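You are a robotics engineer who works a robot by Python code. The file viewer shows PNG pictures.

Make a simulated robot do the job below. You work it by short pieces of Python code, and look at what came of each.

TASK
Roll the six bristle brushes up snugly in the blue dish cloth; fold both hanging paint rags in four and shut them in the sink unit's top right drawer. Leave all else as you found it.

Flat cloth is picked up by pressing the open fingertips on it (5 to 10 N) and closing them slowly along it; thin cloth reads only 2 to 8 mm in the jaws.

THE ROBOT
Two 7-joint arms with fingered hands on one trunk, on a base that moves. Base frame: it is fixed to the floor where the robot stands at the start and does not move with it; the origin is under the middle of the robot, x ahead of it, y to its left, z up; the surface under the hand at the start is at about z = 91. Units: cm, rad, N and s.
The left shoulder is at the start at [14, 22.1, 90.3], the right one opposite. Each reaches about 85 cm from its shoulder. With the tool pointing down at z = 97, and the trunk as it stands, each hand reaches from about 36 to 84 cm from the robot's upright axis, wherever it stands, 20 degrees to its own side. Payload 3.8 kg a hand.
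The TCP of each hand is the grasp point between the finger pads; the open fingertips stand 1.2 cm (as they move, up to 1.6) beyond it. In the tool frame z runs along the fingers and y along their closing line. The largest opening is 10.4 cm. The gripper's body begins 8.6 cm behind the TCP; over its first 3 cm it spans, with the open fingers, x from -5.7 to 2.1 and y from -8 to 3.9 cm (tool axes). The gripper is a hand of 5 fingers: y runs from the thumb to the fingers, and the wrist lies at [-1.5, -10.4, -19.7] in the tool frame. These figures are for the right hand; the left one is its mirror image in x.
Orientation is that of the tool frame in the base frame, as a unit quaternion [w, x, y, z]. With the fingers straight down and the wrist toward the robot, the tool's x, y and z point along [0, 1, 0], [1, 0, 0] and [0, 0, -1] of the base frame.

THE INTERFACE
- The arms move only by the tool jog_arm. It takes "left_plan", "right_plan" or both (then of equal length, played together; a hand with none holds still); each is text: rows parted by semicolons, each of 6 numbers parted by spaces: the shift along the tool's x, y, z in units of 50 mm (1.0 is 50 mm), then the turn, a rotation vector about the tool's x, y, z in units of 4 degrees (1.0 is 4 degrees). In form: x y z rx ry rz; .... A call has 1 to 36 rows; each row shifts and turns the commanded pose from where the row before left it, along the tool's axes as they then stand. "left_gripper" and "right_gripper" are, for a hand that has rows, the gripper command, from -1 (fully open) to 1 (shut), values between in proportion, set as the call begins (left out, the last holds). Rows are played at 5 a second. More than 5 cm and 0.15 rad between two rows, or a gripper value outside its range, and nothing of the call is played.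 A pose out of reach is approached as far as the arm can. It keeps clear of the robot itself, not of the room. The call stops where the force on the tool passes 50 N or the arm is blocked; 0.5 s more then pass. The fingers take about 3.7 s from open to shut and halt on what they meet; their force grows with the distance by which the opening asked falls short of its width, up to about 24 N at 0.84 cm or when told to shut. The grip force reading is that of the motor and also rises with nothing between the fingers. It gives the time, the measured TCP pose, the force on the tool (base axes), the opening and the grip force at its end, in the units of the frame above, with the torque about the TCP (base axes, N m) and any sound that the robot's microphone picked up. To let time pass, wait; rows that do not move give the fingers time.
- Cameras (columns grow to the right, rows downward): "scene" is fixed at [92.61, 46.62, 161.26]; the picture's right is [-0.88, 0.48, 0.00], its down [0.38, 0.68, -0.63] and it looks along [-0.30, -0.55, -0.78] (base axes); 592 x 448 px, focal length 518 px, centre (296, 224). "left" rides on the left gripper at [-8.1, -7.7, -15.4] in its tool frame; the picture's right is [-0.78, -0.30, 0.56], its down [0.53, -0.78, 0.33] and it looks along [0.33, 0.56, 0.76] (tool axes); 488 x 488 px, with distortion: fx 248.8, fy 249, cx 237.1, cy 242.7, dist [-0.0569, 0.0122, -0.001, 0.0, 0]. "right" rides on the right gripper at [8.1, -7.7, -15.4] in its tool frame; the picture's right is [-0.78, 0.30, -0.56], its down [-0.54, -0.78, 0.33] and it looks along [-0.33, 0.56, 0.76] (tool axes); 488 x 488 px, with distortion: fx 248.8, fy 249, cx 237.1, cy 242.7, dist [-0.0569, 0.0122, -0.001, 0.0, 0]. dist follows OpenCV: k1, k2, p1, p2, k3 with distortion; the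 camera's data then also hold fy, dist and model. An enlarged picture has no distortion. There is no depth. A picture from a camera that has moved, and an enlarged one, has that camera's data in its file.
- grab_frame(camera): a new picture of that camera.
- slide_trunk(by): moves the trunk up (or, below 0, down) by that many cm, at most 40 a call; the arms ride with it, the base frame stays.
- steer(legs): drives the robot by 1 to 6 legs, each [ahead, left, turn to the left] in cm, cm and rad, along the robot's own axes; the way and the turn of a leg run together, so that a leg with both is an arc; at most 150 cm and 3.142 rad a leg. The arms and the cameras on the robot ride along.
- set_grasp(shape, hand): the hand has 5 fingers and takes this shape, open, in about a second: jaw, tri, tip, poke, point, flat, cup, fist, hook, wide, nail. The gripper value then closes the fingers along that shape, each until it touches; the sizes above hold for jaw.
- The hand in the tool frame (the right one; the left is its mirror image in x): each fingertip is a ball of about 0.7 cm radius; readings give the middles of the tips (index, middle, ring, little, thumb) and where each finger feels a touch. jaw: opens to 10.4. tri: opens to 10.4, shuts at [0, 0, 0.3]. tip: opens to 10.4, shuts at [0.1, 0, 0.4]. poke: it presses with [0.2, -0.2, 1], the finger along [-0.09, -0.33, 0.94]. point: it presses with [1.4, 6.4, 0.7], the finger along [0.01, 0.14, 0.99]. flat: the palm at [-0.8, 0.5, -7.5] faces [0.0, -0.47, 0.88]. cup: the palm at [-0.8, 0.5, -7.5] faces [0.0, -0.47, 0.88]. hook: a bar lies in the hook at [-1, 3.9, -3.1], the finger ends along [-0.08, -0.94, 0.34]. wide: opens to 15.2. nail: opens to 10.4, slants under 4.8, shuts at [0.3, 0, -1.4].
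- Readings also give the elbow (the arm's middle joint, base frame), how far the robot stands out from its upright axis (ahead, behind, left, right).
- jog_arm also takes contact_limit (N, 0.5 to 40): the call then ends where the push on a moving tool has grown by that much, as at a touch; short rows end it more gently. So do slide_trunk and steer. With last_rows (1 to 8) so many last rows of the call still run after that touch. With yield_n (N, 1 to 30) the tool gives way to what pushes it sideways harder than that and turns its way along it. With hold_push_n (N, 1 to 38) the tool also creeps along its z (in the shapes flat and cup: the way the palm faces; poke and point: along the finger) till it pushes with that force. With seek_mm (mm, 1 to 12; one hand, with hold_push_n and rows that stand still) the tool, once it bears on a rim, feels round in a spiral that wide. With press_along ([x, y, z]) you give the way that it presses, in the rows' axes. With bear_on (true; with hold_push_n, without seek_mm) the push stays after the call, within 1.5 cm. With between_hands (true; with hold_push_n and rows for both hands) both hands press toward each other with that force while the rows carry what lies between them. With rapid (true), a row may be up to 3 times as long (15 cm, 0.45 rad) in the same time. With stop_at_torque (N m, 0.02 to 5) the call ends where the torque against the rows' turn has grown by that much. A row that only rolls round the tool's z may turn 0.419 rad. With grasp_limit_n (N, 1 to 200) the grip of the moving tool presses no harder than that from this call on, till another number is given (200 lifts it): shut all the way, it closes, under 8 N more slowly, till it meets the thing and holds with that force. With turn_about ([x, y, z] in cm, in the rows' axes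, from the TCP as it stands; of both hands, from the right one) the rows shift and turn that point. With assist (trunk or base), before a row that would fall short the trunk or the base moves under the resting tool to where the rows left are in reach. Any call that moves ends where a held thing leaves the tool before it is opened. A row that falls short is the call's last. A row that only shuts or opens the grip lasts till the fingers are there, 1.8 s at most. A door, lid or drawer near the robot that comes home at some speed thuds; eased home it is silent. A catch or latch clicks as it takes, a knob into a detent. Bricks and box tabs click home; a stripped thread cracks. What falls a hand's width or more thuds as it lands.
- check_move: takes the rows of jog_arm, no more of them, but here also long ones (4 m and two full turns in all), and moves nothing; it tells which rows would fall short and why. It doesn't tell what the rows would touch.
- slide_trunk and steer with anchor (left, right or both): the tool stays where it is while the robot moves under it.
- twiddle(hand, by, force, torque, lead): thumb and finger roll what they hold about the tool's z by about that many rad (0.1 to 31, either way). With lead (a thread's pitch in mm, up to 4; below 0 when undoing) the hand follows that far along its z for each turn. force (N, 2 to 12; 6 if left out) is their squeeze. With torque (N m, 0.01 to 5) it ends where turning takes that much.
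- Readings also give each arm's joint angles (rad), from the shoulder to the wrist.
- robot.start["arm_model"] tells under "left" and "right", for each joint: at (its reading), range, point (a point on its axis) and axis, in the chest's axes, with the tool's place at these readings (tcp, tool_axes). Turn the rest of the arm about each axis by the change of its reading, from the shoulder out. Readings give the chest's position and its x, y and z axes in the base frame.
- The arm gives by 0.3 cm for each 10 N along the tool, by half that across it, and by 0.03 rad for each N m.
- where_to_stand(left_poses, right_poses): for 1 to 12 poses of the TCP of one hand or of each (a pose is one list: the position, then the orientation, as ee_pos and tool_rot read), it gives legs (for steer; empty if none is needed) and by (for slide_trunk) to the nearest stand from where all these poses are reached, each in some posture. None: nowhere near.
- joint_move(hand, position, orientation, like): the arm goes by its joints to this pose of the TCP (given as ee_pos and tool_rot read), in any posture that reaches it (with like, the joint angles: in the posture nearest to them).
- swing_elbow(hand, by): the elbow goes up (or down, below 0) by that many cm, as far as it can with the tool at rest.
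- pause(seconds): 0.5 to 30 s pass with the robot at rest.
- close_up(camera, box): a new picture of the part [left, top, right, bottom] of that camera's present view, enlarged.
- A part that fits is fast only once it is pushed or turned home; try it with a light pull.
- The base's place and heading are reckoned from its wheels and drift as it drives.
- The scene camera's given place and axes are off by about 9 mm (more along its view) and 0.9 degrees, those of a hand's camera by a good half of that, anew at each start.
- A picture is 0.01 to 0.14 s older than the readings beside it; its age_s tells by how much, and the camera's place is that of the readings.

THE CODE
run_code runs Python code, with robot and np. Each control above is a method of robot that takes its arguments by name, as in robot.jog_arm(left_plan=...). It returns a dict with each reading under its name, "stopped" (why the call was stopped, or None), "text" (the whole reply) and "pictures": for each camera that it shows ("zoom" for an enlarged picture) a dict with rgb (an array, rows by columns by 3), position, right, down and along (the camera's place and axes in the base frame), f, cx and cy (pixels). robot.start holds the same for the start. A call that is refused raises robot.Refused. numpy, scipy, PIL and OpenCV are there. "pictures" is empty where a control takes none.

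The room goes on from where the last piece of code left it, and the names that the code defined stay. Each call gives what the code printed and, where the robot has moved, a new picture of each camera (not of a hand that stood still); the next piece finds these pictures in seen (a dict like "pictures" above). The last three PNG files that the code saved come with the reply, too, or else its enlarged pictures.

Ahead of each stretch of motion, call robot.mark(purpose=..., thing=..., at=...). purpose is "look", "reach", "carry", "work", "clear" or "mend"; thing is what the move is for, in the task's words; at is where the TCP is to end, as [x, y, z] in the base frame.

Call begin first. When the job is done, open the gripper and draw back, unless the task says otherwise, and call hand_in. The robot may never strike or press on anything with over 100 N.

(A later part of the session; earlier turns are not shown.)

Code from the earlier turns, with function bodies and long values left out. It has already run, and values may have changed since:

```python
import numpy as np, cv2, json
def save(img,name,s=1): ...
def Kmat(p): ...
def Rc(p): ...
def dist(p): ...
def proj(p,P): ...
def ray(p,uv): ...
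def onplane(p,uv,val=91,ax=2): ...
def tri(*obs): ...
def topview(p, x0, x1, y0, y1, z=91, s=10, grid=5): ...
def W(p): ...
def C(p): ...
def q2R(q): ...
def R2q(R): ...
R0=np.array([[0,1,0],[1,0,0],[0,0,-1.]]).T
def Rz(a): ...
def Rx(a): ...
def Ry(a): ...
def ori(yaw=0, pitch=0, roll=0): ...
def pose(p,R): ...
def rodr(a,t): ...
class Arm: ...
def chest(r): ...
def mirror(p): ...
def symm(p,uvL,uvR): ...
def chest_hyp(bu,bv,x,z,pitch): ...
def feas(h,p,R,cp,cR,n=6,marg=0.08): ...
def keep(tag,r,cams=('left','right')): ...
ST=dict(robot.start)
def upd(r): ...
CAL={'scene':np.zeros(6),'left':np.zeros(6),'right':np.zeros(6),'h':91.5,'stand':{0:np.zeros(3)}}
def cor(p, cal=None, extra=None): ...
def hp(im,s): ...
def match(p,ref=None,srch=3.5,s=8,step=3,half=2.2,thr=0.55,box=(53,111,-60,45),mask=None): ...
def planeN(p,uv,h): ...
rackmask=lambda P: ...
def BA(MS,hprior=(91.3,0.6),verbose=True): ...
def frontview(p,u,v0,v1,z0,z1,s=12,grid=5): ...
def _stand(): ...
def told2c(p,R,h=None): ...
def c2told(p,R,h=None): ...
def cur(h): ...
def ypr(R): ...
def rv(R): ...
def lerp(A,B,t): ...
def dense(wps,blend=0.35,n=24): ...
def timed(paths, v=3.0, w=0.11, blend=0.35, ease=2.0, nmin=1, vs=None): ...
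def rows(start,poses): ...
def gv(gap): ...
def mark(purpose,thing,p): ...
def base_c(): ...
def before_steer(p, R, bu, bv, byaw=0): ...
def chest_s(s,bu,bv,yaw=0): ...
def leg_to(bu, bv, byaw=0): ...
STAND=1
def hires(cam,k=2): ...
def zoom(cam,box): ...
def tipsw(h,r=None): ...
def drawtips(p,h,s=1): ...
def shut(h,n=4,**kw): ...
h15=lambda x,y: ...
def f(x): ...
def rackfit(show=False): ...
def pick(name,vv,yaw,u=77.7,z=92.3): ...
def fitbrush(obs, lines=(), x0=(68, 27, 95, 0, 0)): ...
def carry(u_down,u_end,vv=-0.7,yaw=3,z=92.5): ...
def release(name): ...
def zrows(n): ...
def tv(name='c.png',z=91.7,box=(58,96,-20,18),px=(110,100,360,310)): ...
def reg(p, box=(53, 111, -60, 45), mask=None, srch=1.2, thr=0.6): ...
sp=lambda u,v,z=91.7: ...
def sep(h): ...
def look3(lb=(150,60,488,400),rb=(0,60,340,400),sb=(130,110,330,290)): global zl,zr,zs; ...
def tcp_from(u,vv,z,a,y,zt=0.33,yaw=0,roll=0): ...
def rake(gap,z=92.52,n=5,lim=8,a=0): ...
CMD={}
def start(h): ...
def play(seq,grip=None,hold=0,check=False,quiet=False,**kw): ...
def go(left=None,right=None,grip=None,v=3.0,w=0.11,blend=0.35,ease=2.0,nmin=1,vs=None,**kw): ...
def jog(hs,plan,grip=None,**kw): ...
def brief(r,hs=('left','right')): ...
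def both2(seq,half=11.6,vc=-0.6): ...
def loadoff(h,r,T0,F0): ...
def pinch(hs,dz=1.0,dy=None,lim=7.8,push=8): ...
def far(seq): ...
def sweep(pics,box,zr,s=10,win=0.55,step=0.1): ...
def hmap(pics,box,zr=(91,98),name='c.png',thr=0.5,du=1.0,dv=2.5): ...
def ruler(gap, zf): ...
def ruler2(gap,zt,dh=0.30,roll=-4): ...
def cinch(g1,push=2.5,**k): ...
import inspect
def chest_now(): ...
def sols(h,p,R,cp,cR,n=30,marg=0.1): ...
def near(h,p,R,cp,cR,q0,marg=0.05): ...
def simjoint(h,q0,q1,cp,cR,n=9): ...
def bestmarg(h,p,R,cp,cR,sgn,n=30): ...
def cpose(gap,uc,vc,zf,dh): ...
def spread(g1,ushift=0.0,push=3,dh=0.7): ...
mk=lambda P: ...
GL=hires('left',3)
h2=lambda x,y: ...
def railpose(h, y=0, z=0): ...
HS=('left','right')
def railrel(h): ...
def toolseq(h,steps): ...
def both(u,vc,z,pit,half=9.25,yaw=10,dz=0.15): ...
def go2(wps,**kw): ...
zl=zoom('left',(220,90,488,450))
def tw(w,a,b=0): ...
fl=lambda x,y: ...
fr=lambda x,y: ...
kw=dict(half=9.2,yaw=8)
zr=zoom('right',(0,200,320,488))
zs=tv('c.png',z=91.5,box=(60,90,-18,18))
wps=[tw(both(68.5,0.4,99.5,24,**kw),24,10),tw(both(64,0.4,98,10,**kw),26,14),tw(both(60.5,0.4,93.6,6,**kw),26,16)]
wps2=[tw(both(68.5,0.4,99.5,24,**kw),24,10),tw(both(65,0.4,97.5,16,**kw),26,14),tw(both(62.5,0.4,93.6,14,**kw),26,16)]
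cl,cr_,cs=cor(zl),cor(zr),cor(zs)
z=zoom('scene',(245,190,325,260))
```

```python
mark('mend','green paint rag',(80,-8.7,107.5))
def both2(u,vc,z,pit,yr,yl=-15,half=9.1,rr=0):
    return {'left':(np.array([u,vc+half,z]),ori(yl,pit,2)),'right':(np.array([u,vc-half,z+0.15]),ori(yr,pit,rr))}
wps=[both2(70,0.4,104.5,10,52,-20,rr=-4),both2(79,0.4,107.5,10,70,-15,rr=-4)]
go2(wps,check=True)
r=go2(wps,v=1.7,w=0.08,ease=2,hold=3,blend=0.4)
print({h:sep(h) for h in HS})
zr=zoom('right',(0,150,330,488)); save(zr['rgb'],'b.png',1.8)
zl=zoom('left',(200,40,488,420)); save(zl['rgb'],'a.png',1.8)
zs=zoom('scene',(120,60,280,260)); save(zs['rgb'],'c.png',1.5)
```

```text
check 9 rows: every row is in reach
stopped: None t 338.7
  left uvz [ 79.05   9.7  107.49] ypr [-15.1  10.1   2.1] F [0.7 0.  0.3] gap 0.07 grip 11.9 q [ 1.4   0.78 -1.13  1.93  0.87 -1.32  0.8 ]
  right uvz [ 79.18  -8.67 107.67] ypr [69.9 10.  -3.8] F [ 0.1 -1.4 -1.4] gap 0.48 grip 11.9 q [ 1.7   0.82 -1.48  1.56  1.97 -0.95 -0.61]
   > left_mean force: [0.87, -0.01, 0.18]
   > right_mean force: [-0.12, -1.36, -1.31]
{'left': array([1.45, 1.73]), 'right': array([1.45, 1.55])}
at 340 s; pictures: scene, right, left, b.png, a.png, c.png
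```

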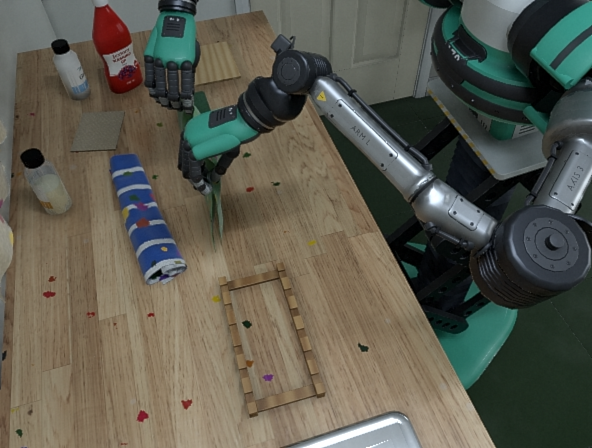

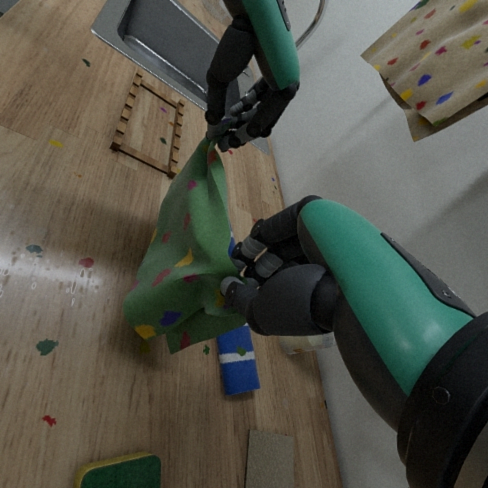

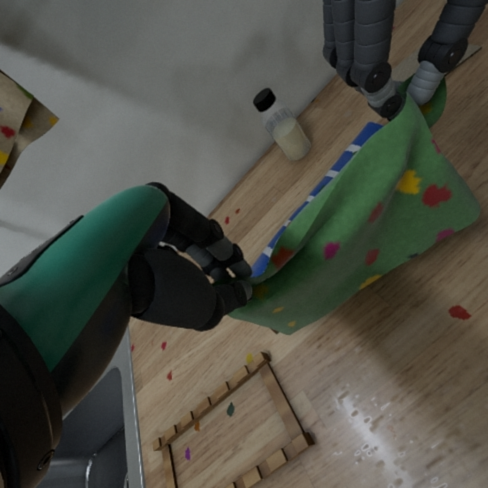

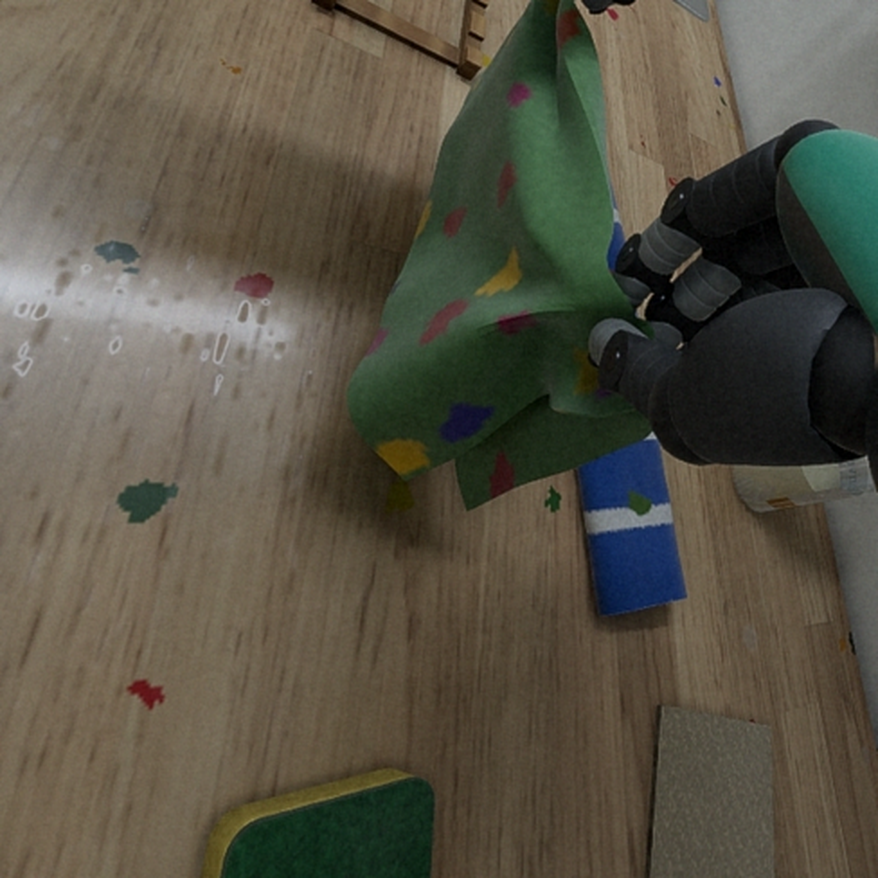

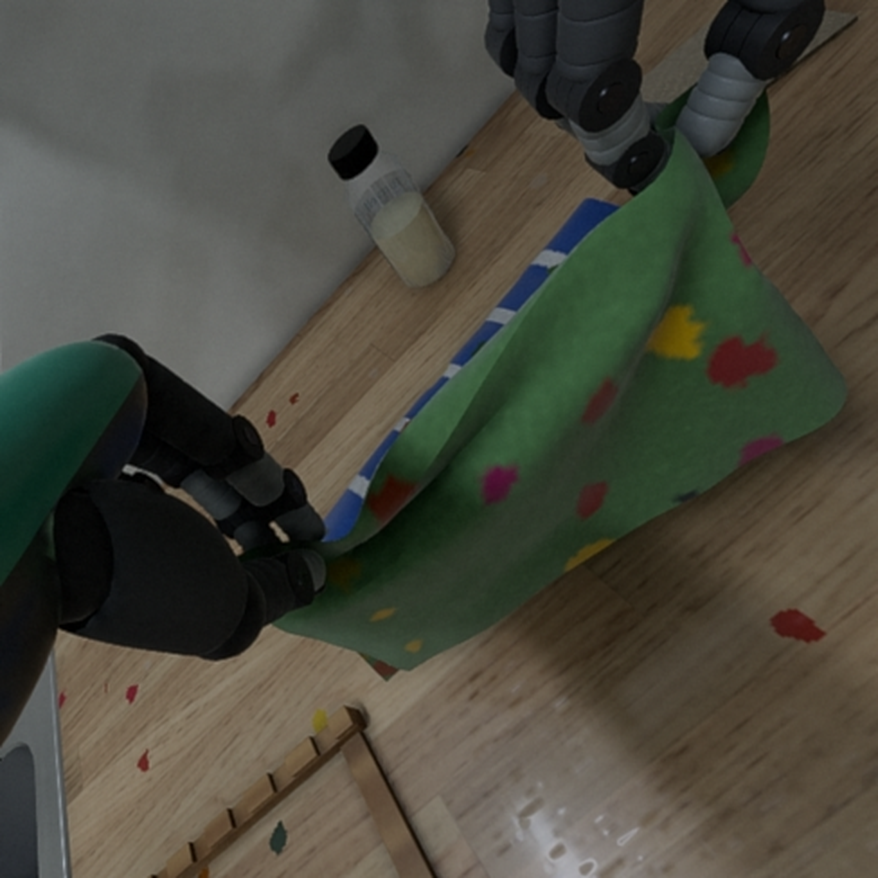

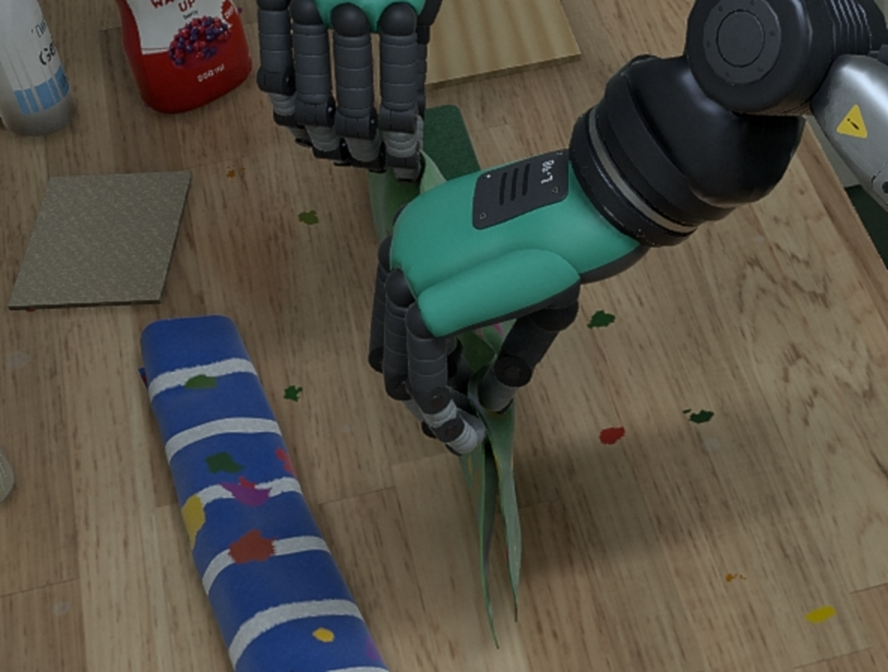

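```python
mark('carry','green paint rag',(78.5,9.5,93.2))
wps=[both2(61.5,0.4,106.6,3,62,-18,rr=-4),both2(65,0.4,104.0,0,60,-18,rr=-4),both2(71,0.4,101.5,-4,58,-16,rr=-4),both2(76,0.4,97.5,-7,55,-14,rr=-4),both2(78.8,0.4,93.3,-8,55,-12,rr=-4)]
go2(wps,check=True)
```

```text
check 15 rows: every row is in reach
at 340 s; pictures: scene
```

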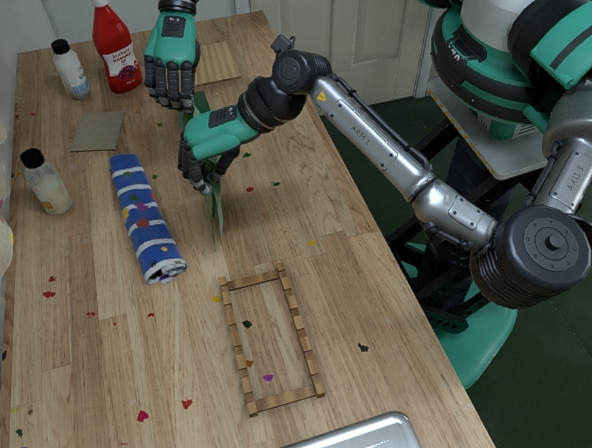

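```python
r=go2(wps,v=1.5,w=0.08,ease=2,hold=2,blend=0.4,vs=[2.2,1.2,1.4,1.4,1.3])
print({h:sep(h) for h in HS})
look3(lb=(150,120,488,460),rb=(0,120,340,460),sb=(150,110,350,290))
```

```text
stopped: None t 345.3
  left uvz [78.8   9.72 93.27] ypr [-12.3  -8.2   1.9] F [ 0.9 -0.1  0. ] gap 0.07 grip 11.8 q [ 1.28  0.64 -1.26  1.66  0.91 -1.33  0.76]
  right uvz [78.91 -8.57 93.43] ypr [54.8 -7.7 -3.7] F [-0.3 -1.3 -1.1] gap 0.48 grip 12.0 q [ 1.66  0.67 -1.73  1.54  1.55 -0.9  -0.09]
   > left_mean force: [0.87, -0.25, 0.13]
   > right_mean force: [-0.39, -1.35, -1.12]
{'left': array([1.45, 1.73]), 'right': array([1.45, 1.55])}
at 345 s; pictures: scene, right, left, a.png, b.png, c.png
```

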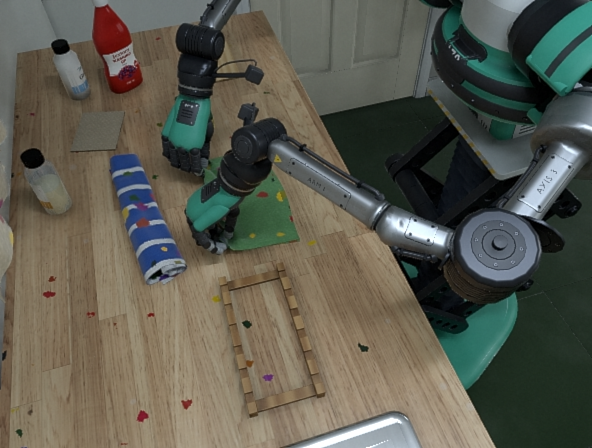

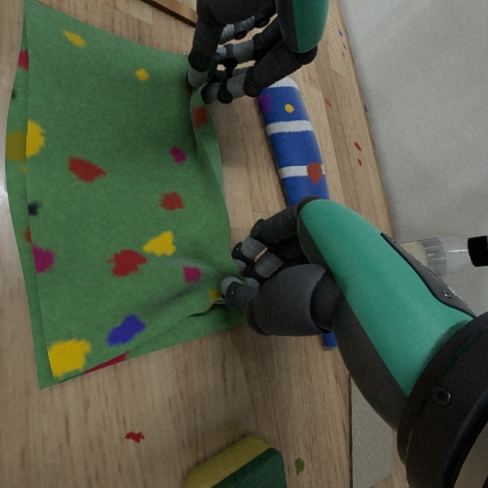

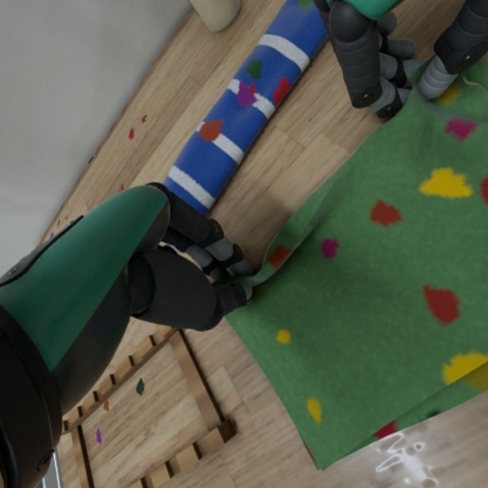

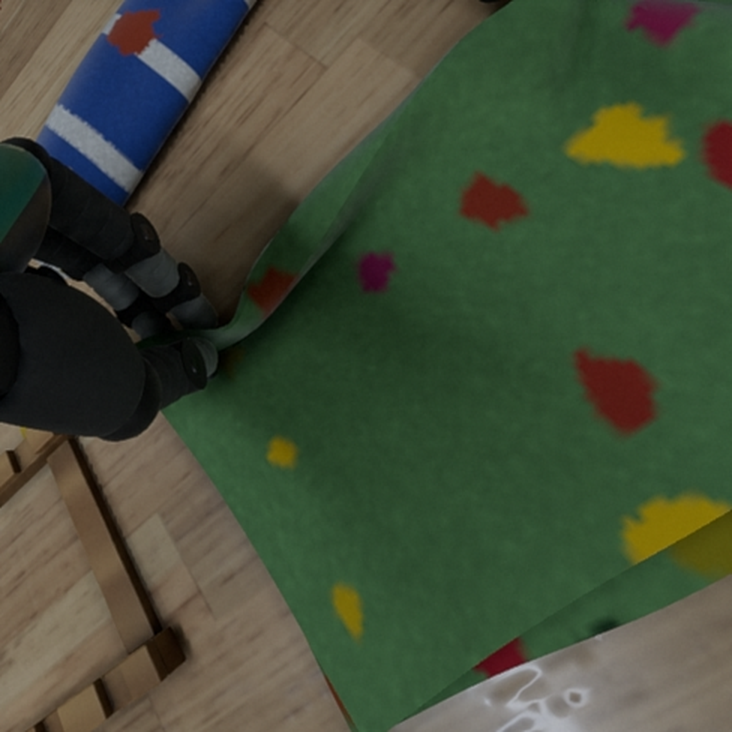

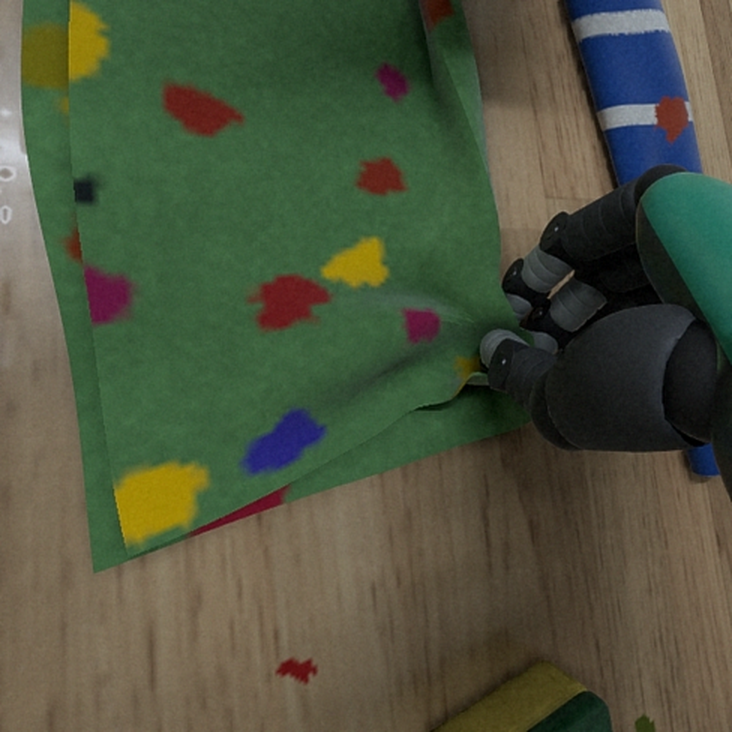

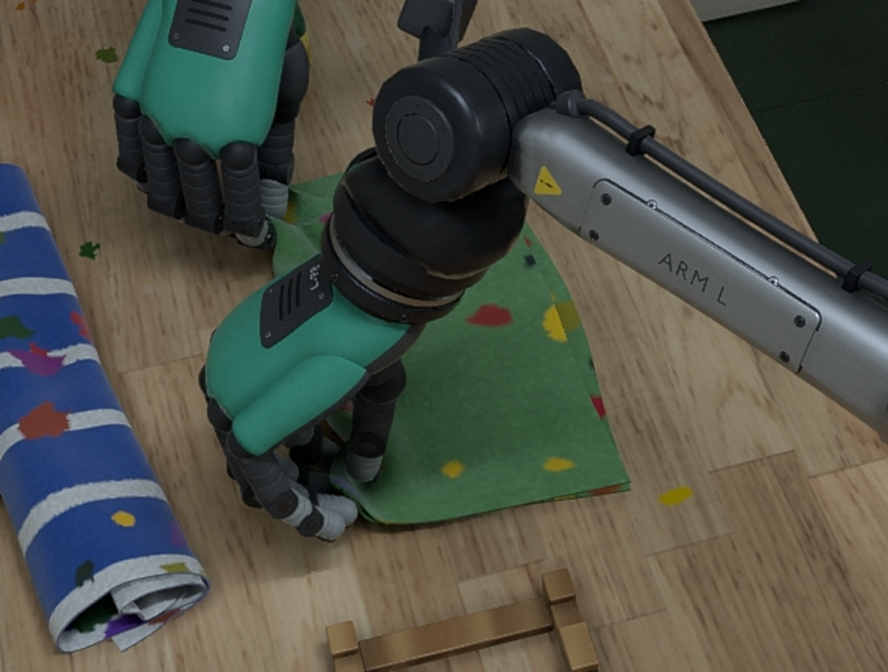

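```python
mark('clear','green paint rag',(79.3,9.7,99))
pL,RL_=start('left'); pR,RR_=start('right')
st=[(0,0),(0.1,0),(0.25,0.1),(0.45,0.4),(0.6,1.0),(0.7,2.0),(0.7,3.4)]
seq={'left':[(pL+[a,0,b],RL_) for a,b in st],'right':[(pR+[a,0,b],RR_) for a,b in st]}
r=play(seq,grip={h:3.3 for h in HS},quiet=True)
BV=16.0
fin={'left':(np.array([93.3,32.0-BV,136.0]),ori(-10,68,0)),'right':(np.array([93.3,13.4-BV,136.25]),ori(10,68,0))}
mid={'left':(np.array([81,13,112.]),ori(-15,22,0)),'right':(np.array([81,-6.5,112.]),ori(38,22,0))}
mid2={'left':(np.array([87,15.8,131.]),ori(-11,60,0)),'right':(np.array([87,-3,131.]),ori(14,60,0))}
go2([mid,mid2,fin],check=True)
mark('reach','beige paint rag',(93.3,32,136))
r=go2([mid,mid2,fin],v=3.4,w=0.11,ease=2.5,blend=0.45)
zs=tv('c.png',z=91.4,box=(50,100,-50,45),px=(90,20,420,440))
```

```text
check 18 rows: every row is in reach
   (aim and place differ by 0.32 right )
stopped: None t 351.9
  left uvz [ 93.33  16.03 135.97] ypr [-10.1  67.8   0.3] F [0.1 0.2 0.1] gap 3.31 grip 0.0 q [ 1.44  0.72 -0.88  1.63  0.17 -0.64  0.98]
  right uvz [ 93.61  -2.57 136.18] ypr [ 9.9 67.6  0.3] F [-0.2 -0.1 -0.3] gap 3.34 grip 0.1 q [ 1.77  0.49 -1.32  1.51  0.02 -0.84  1.39]
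at 352 s; pictures: scene, right, left, c.png
```

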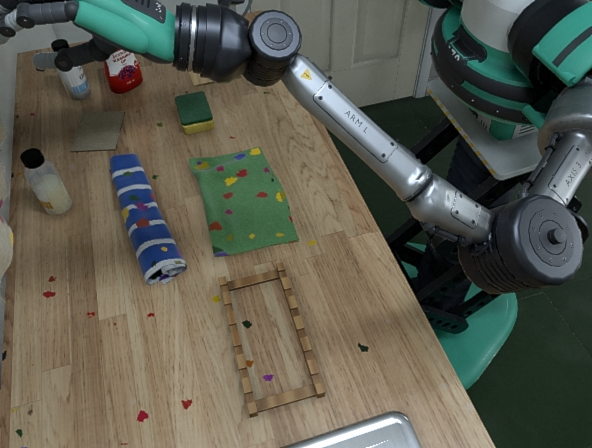

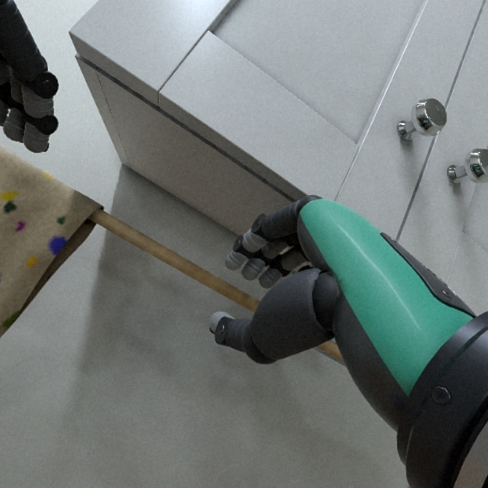

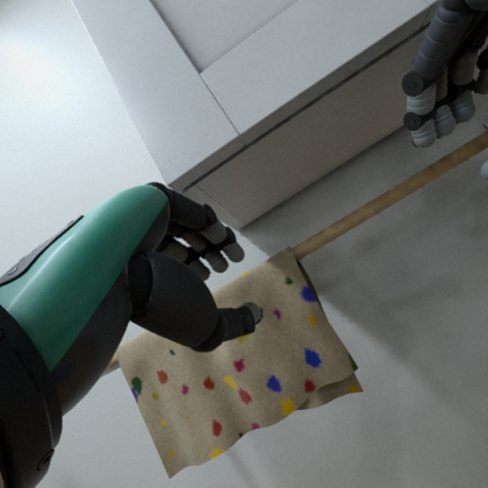

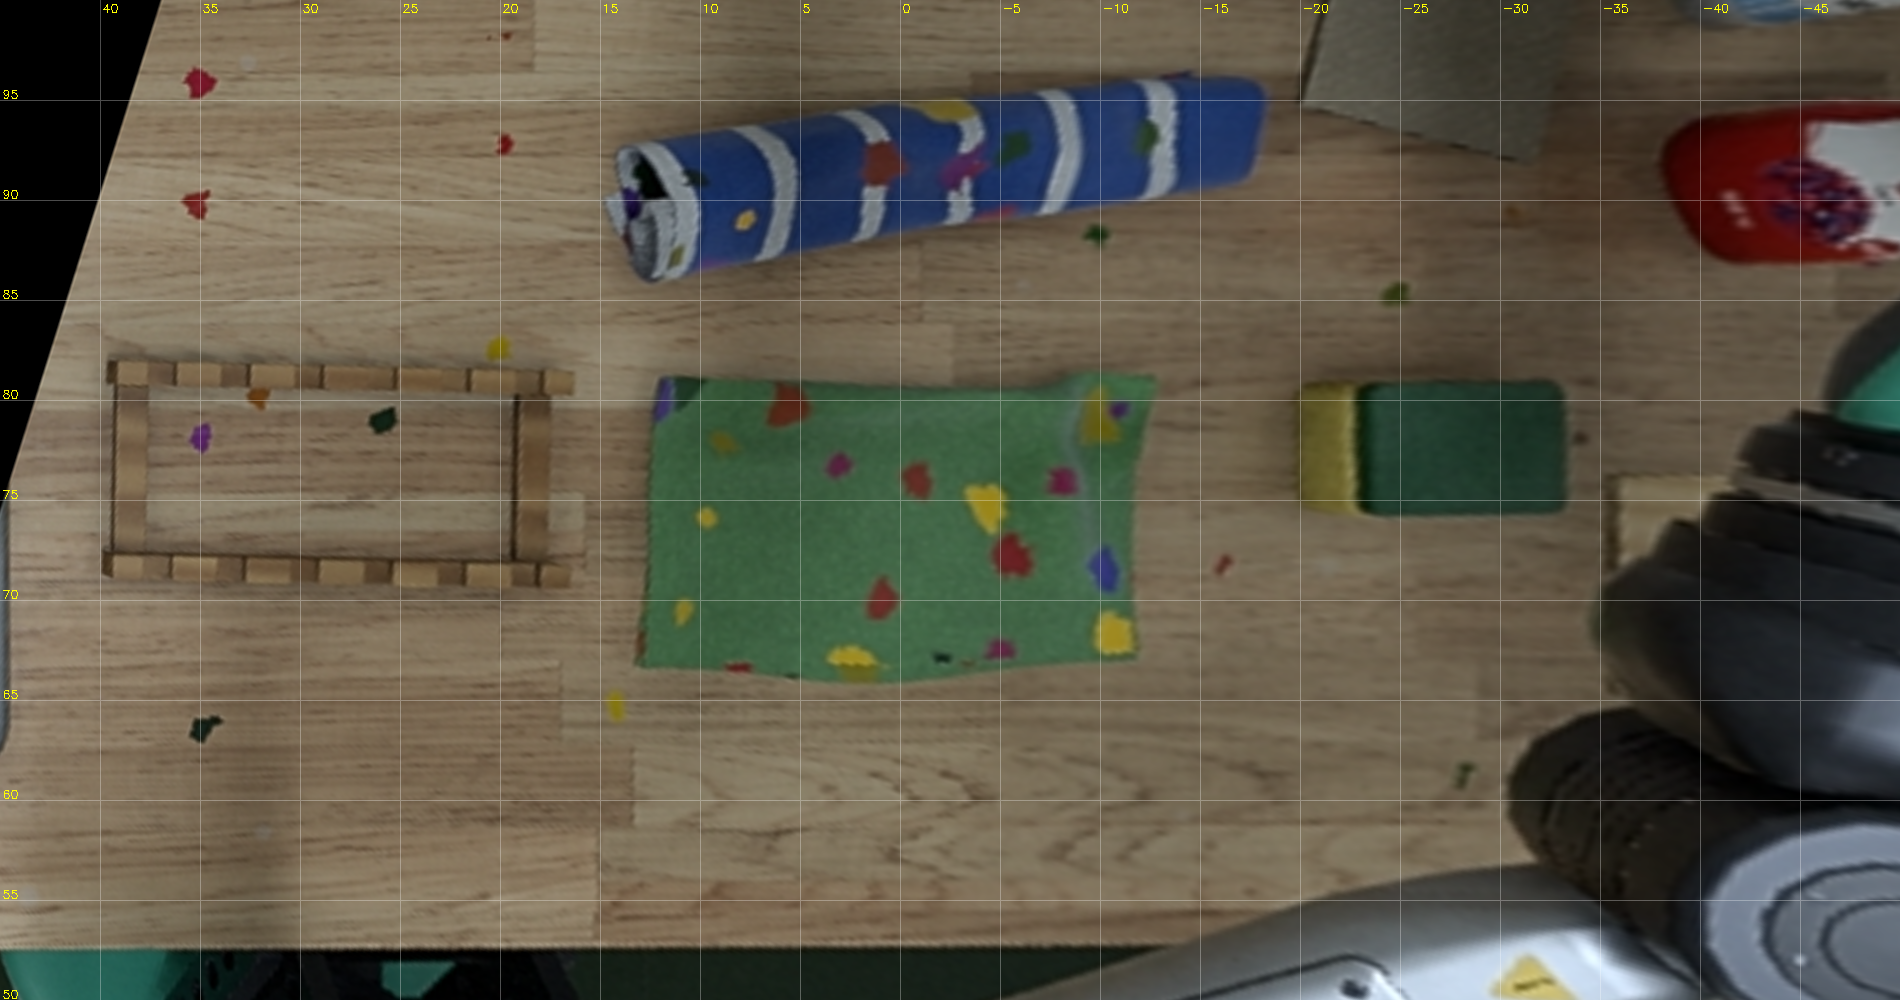

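```python
BL=hires('left',3); c=cor(BL)
save(frontview(c,100.0,8,38,118,140,32,2),'a.png')
save(frontview(cor(GL),100.0,8,38,118,140,32,2),'b.png')
print(c['position'],cor(GL)['position'])
```

```text
[ 75.26871454  11.32879647 134.27675001] [ 66.83686714   2.18486843 130.84435191]
at 352 s; pictures: a.png, b.png
```

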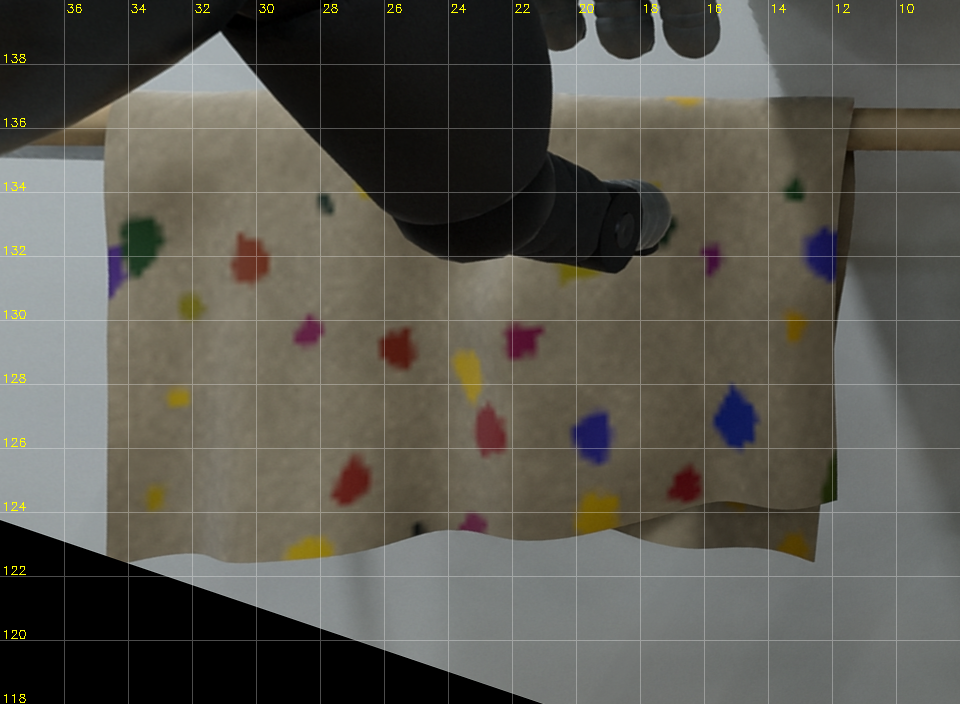

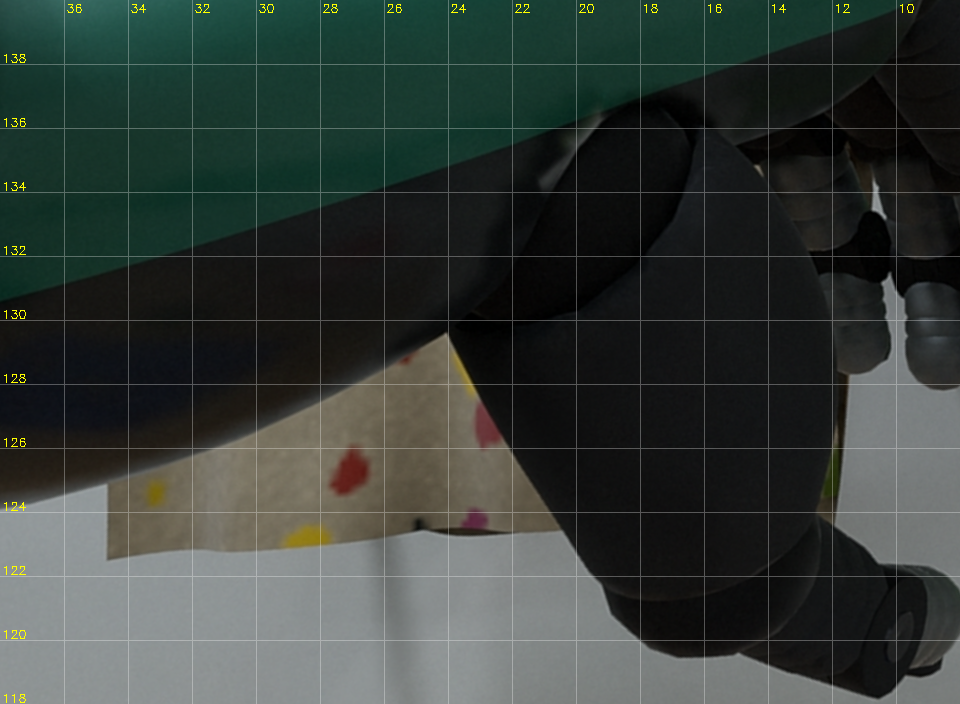

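```python
def drive(bu,bv,byaw=0,**kw):
    global STAND
    leg=leg_to(bu,bv,byaw); print('leg',leg)
    r=upd(robot.steer(legs=[leg],**kw)); CAL['stand'][STAND+1]=np.array(CAL['stand'][STAND]).copy(); STAND+=1; CMD.clear(); brief(r); print('base',base_c()[0].round(2),ypr(base_c()[1]@R0)); return r
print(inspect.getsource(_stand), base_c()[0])
mark('reach','beige paint rag',(93.3,32,136))
r=drive(23.5,16.2)
zl=zoom('left',(150,160,488,488)); zr=zoom('right',(0,160,340,488))
save(frontview(cor(zl),100.0,10,38,120,140,32,2),'a.png'); save(frontview(cor(zr),100.0,6,34,120,140,32,2),'b.png')
```

```text
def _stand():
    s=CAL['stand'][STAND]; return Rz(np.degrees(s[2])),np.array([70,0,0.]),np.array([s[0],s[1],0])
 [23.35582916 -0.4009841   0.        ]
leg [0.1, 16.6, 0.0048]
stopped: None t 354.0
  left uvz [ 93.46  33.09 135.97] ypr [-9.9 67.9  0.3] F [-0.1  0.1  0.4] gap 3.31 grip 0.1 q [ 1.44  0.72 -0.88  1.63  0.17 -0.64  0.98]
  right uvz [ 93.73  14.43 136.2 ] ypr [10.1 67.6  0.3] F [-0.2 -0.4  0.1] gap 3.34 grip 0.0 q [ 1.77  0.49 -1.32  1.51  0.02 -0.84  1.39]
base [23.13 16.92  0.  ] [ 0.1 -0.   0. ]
at 354 s; pictures: scene, right, left, a.png, b.png
```

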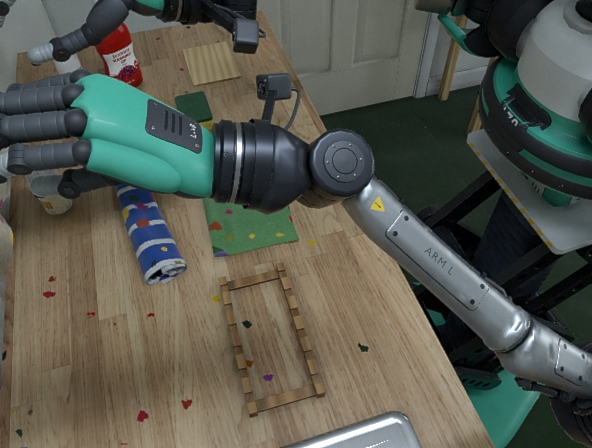

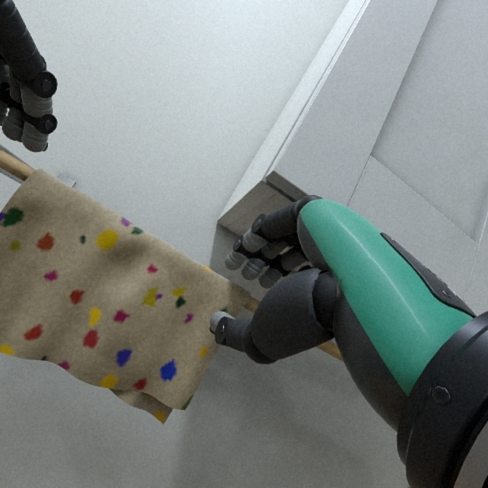

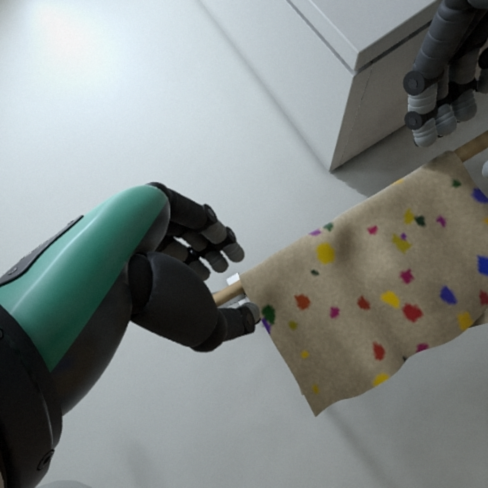

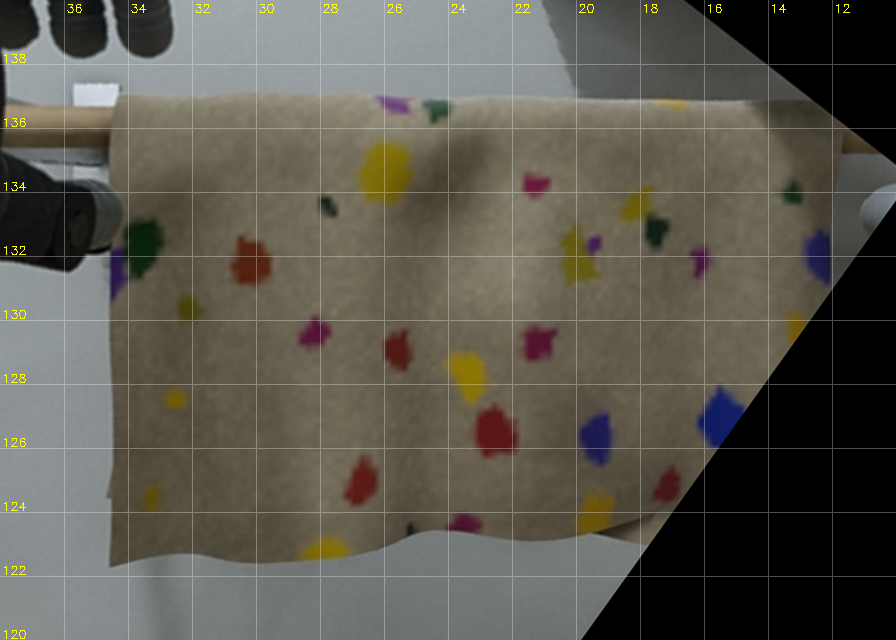

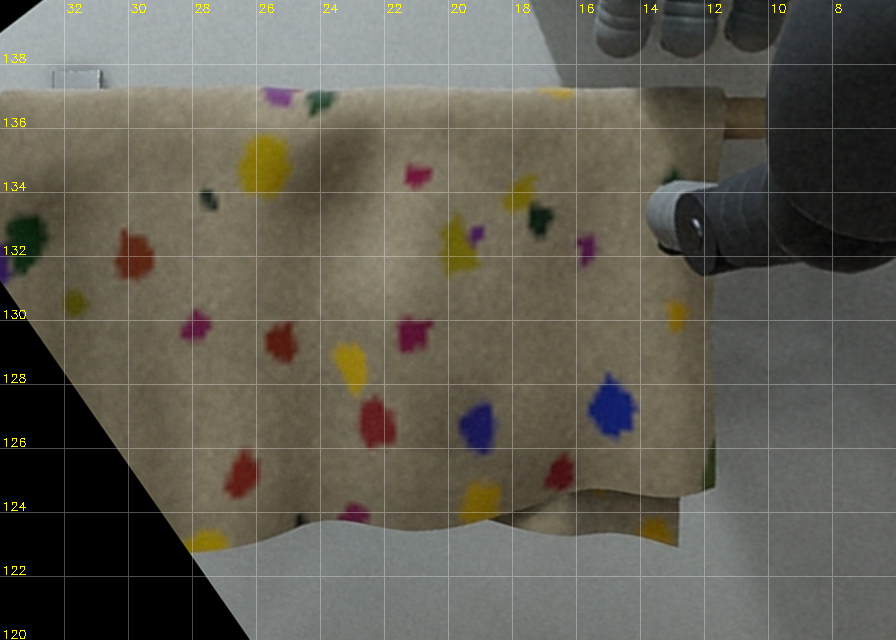

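```python
RAIL={'left':np.array([101.2,32.25,136.05]),'right':np.array([101.0,13.85,136.15])}
mark('reach','beige paint rag',railpose('left',0.9,-0.5)[0])
lw=[railpose('left',0.0,3.0),railpose('left',0.05,1.0),railpose('left',0.15,0.1),railpose('left',0.3,-0.3),railpose('left',0.45,-0.5)]
rw=[railpose('right',0.0,2.6),railpose('right',0.1,0.3),railpose('right',0.5,-0.9),railpose('right',1.2,-1.75),railpose('right',1.75,-1.95)]
go(left=lw,right=rw,check=True)
r=go(left=lw,right=rw,v=1.0,vs=[1.6,1.1,0.8,0.6,0.5],ease=1.5,contact_limit=5)
F0={h:C(ST[h+'_contact_force']) for h in HS}
r=play({'left':[railpose('left',y,z) for y,z in((0.65,-0.5),(0.85,-0.5),(0.98,-0.5))],'right':[railpose('right',y,z) for y,z in((1.9,-1.95),(2.05,-1.93),(2.18,-1.9))]},hold=3,hold_push_n=2.5,press_along=[0,-0.85,-0.5])
def rrep():
    for h in HS: print(h,'rail in tool (y,z)',railrel(h),'dF tool',(cur(h)[1].T@(C(ST[h+'_contact_force'])-F0[h])).round(1),ST[h+'_fingertips'],sep(h))
rrep()
zl=zoom('left',(150,160,330,400)); zr=zoom('right',(150,160,330,400)); save(zl['rgb'],'a.png',1.6); save(zr['rgb'],'b.png',1.6)
```

```text
check 6 rows: every row is in reach
stopped: None t 358.7
  left uvz [101.12  32.28 135.6 ] ypr [-9.9 67.7  0.2] F [-0.1  0.3  0.4] gap 3.31 grip 0.0 q [ 1.52  0.51 -0.9   1.22  0.15 -0.45  0.91]
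  right uvz [101.84  13.98 133.99] ypr [10. 68.  0.] F [1.1 0.  2.8] gap 3.43 grip 0.1 q [ 1.73  0.31 -1.31  1.08 -0.12 -0.58  1.46]
stopped: None t 360.4
  left uvz [100.85  32.31 135.06] ypr [-9.9 67.9  0.3] F [ 2.3 -0.8  2.8] gap 3.36 grip 0.1 q [ 1.5   0.52 -0.89  1.24  0.13 -0.45  0.92]
  right uvz [101.95  13.94 134.07] ypr [10.  67.9  0.1] F [3.4 0.8 7.2] gap 3.34 grip 0.1 q [ 1.73  0.3  -1.31  1.07 -0.12 -0.57  1.46]
   > left_mean force: [1.22, -0.44, 2.38]
   > right_mean force: [3.68, 0.01, 6.71]
left rail in tool (y,z) [ 1.05 -0.39] dF tool [-0.6  3.2  1.4] [[-0.59, 2.59, 0.35], [1.11, 2.36, 0.37], [2.83, 2.39, 0.0], [4.38, 2.61, -1.19], [0.01, -2.42, 0.32]] [5.05 4.91]
right rail in tool (y,z) [ 1.56 -2.03] dF tool [0.4 5.  0.6] [[0.57, 2.41, 0.35], [-1.15, 2.44, 0.24], [-2.76, 2.44, 0.03], [-4.28, 2.61, -1.21], [-0.06, -2.55, 0.23]] [5.   5.11]
at 361 s; pictures: scene, right, left, a.png, b.png
```

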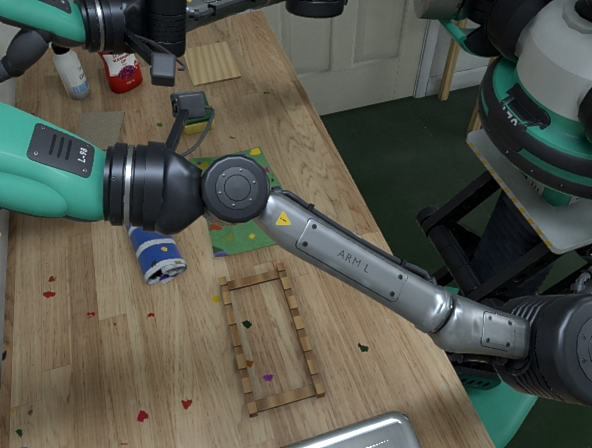

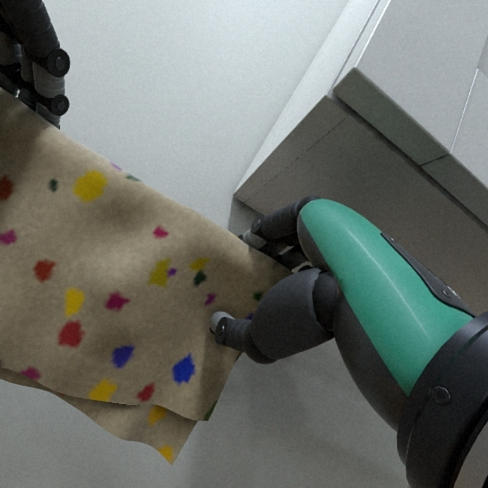

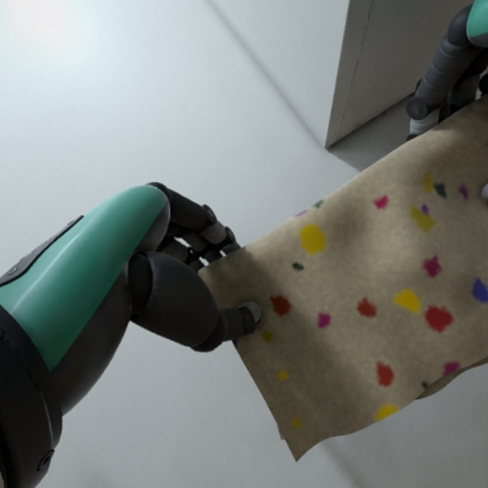

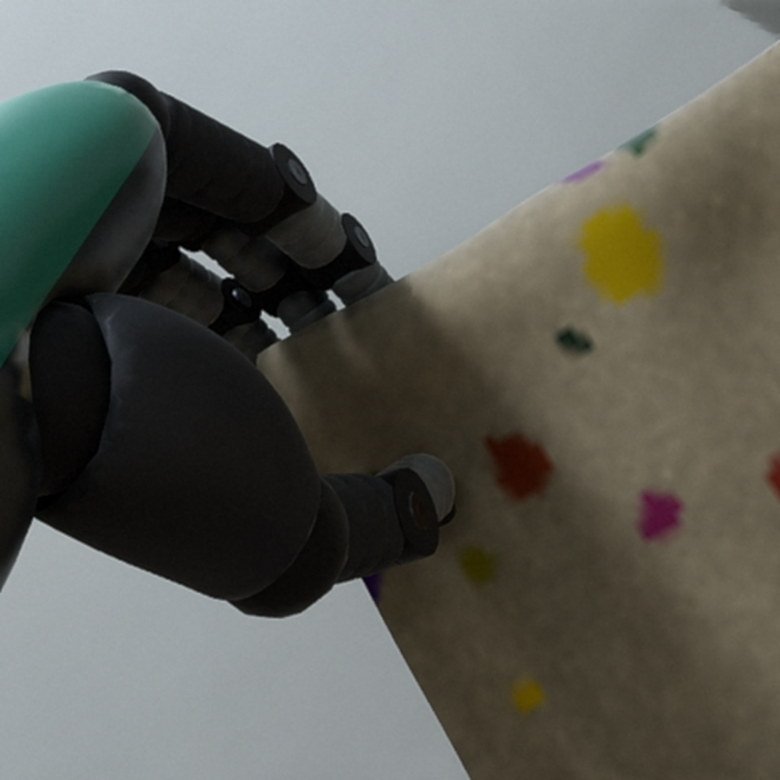

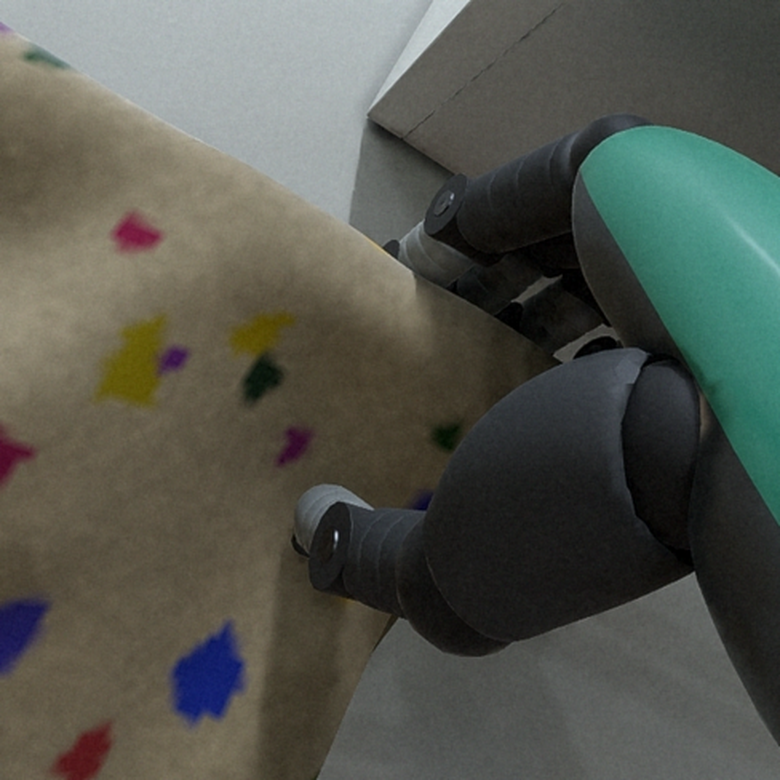

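```python
mark('work','beige paint rag',cur('left')[0])
rs_=[(0.15,-0.15),(0.27,-0.42),(0.4,-0.72),(0.52,-1.02),(0.63,-1.32),(0.71,-1.6),(0.76,-1.88),(0.78,-2.1)]
ls_=[(0.0,-0.03),(0.01,-0.08),(0.02,-0.14),(0.04,-0.2),(0.05,-0.27),(0.06,-0.33),(0.07,-0.39),(0.07,-0.44)]
r=play({'left':toolseq('left',ls_),'right':toolseq('right',rs_)},hold=2,hold_push_n=2.5,press_along=[0,-1,0])
rrep()
zl=zoom('left',(150,160,488,488)); zr=zoom('right',(0,160,340,488))
save(frontview(cor(zl),100.2,10,38,120,140,32,2),'a.png'); save(frontview(cor(zr),100.2,6,34,120,140,32,2),'b.png')
```

```text
stopped: None t 363.0
  left uvz [100.6   32.38 135.42] ypr [-9.9 67.7  0.2] F [ 1.3 -0.4  2.4] gap 3.29 grip 0.0 q [ 1.51  0.52 -0.9   1.25  0.15 -0.46  0.91]
  right uvz [100.51  13.69 135.53] ypr [10. 68.  0.] F [3.3 0.3 3.5] gap 3.38 grip 0.1 q [ 1.75  0.35 -1.31  1.16 -0.06 -0.62  1.41]
   > left_mean force: [1.43, -0.58, 2.14]
   > right_mean force: [3.33, -0.6, 3.18]
left rail in tool (y,z) [ 0.81 -0.03] dF tool [-0.5  2.4  0.6] [[-0.61, 2.27, 0.42], [1.11, 2.36, 0.37], [2.83, 2.39, 0.0], [4.38, 2.61, -1.19], [0.01, -2.42, 0.32]] [4.73 4.91]
right rail in tool (y,z) [ 0.76 -0.12] dF tool [-0.1  1.5  1.8] [[0.57, 2.41, 0.35], [-1.15, 2.44, 0.24], [-2.76, 2.44, 0.03], [-4.28, 2.61, -1.21], [-0.06, -2.55, 0.23]] [5.   5.11]
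at 363 s; pictures: scene, right, left, a.png, b.png
```

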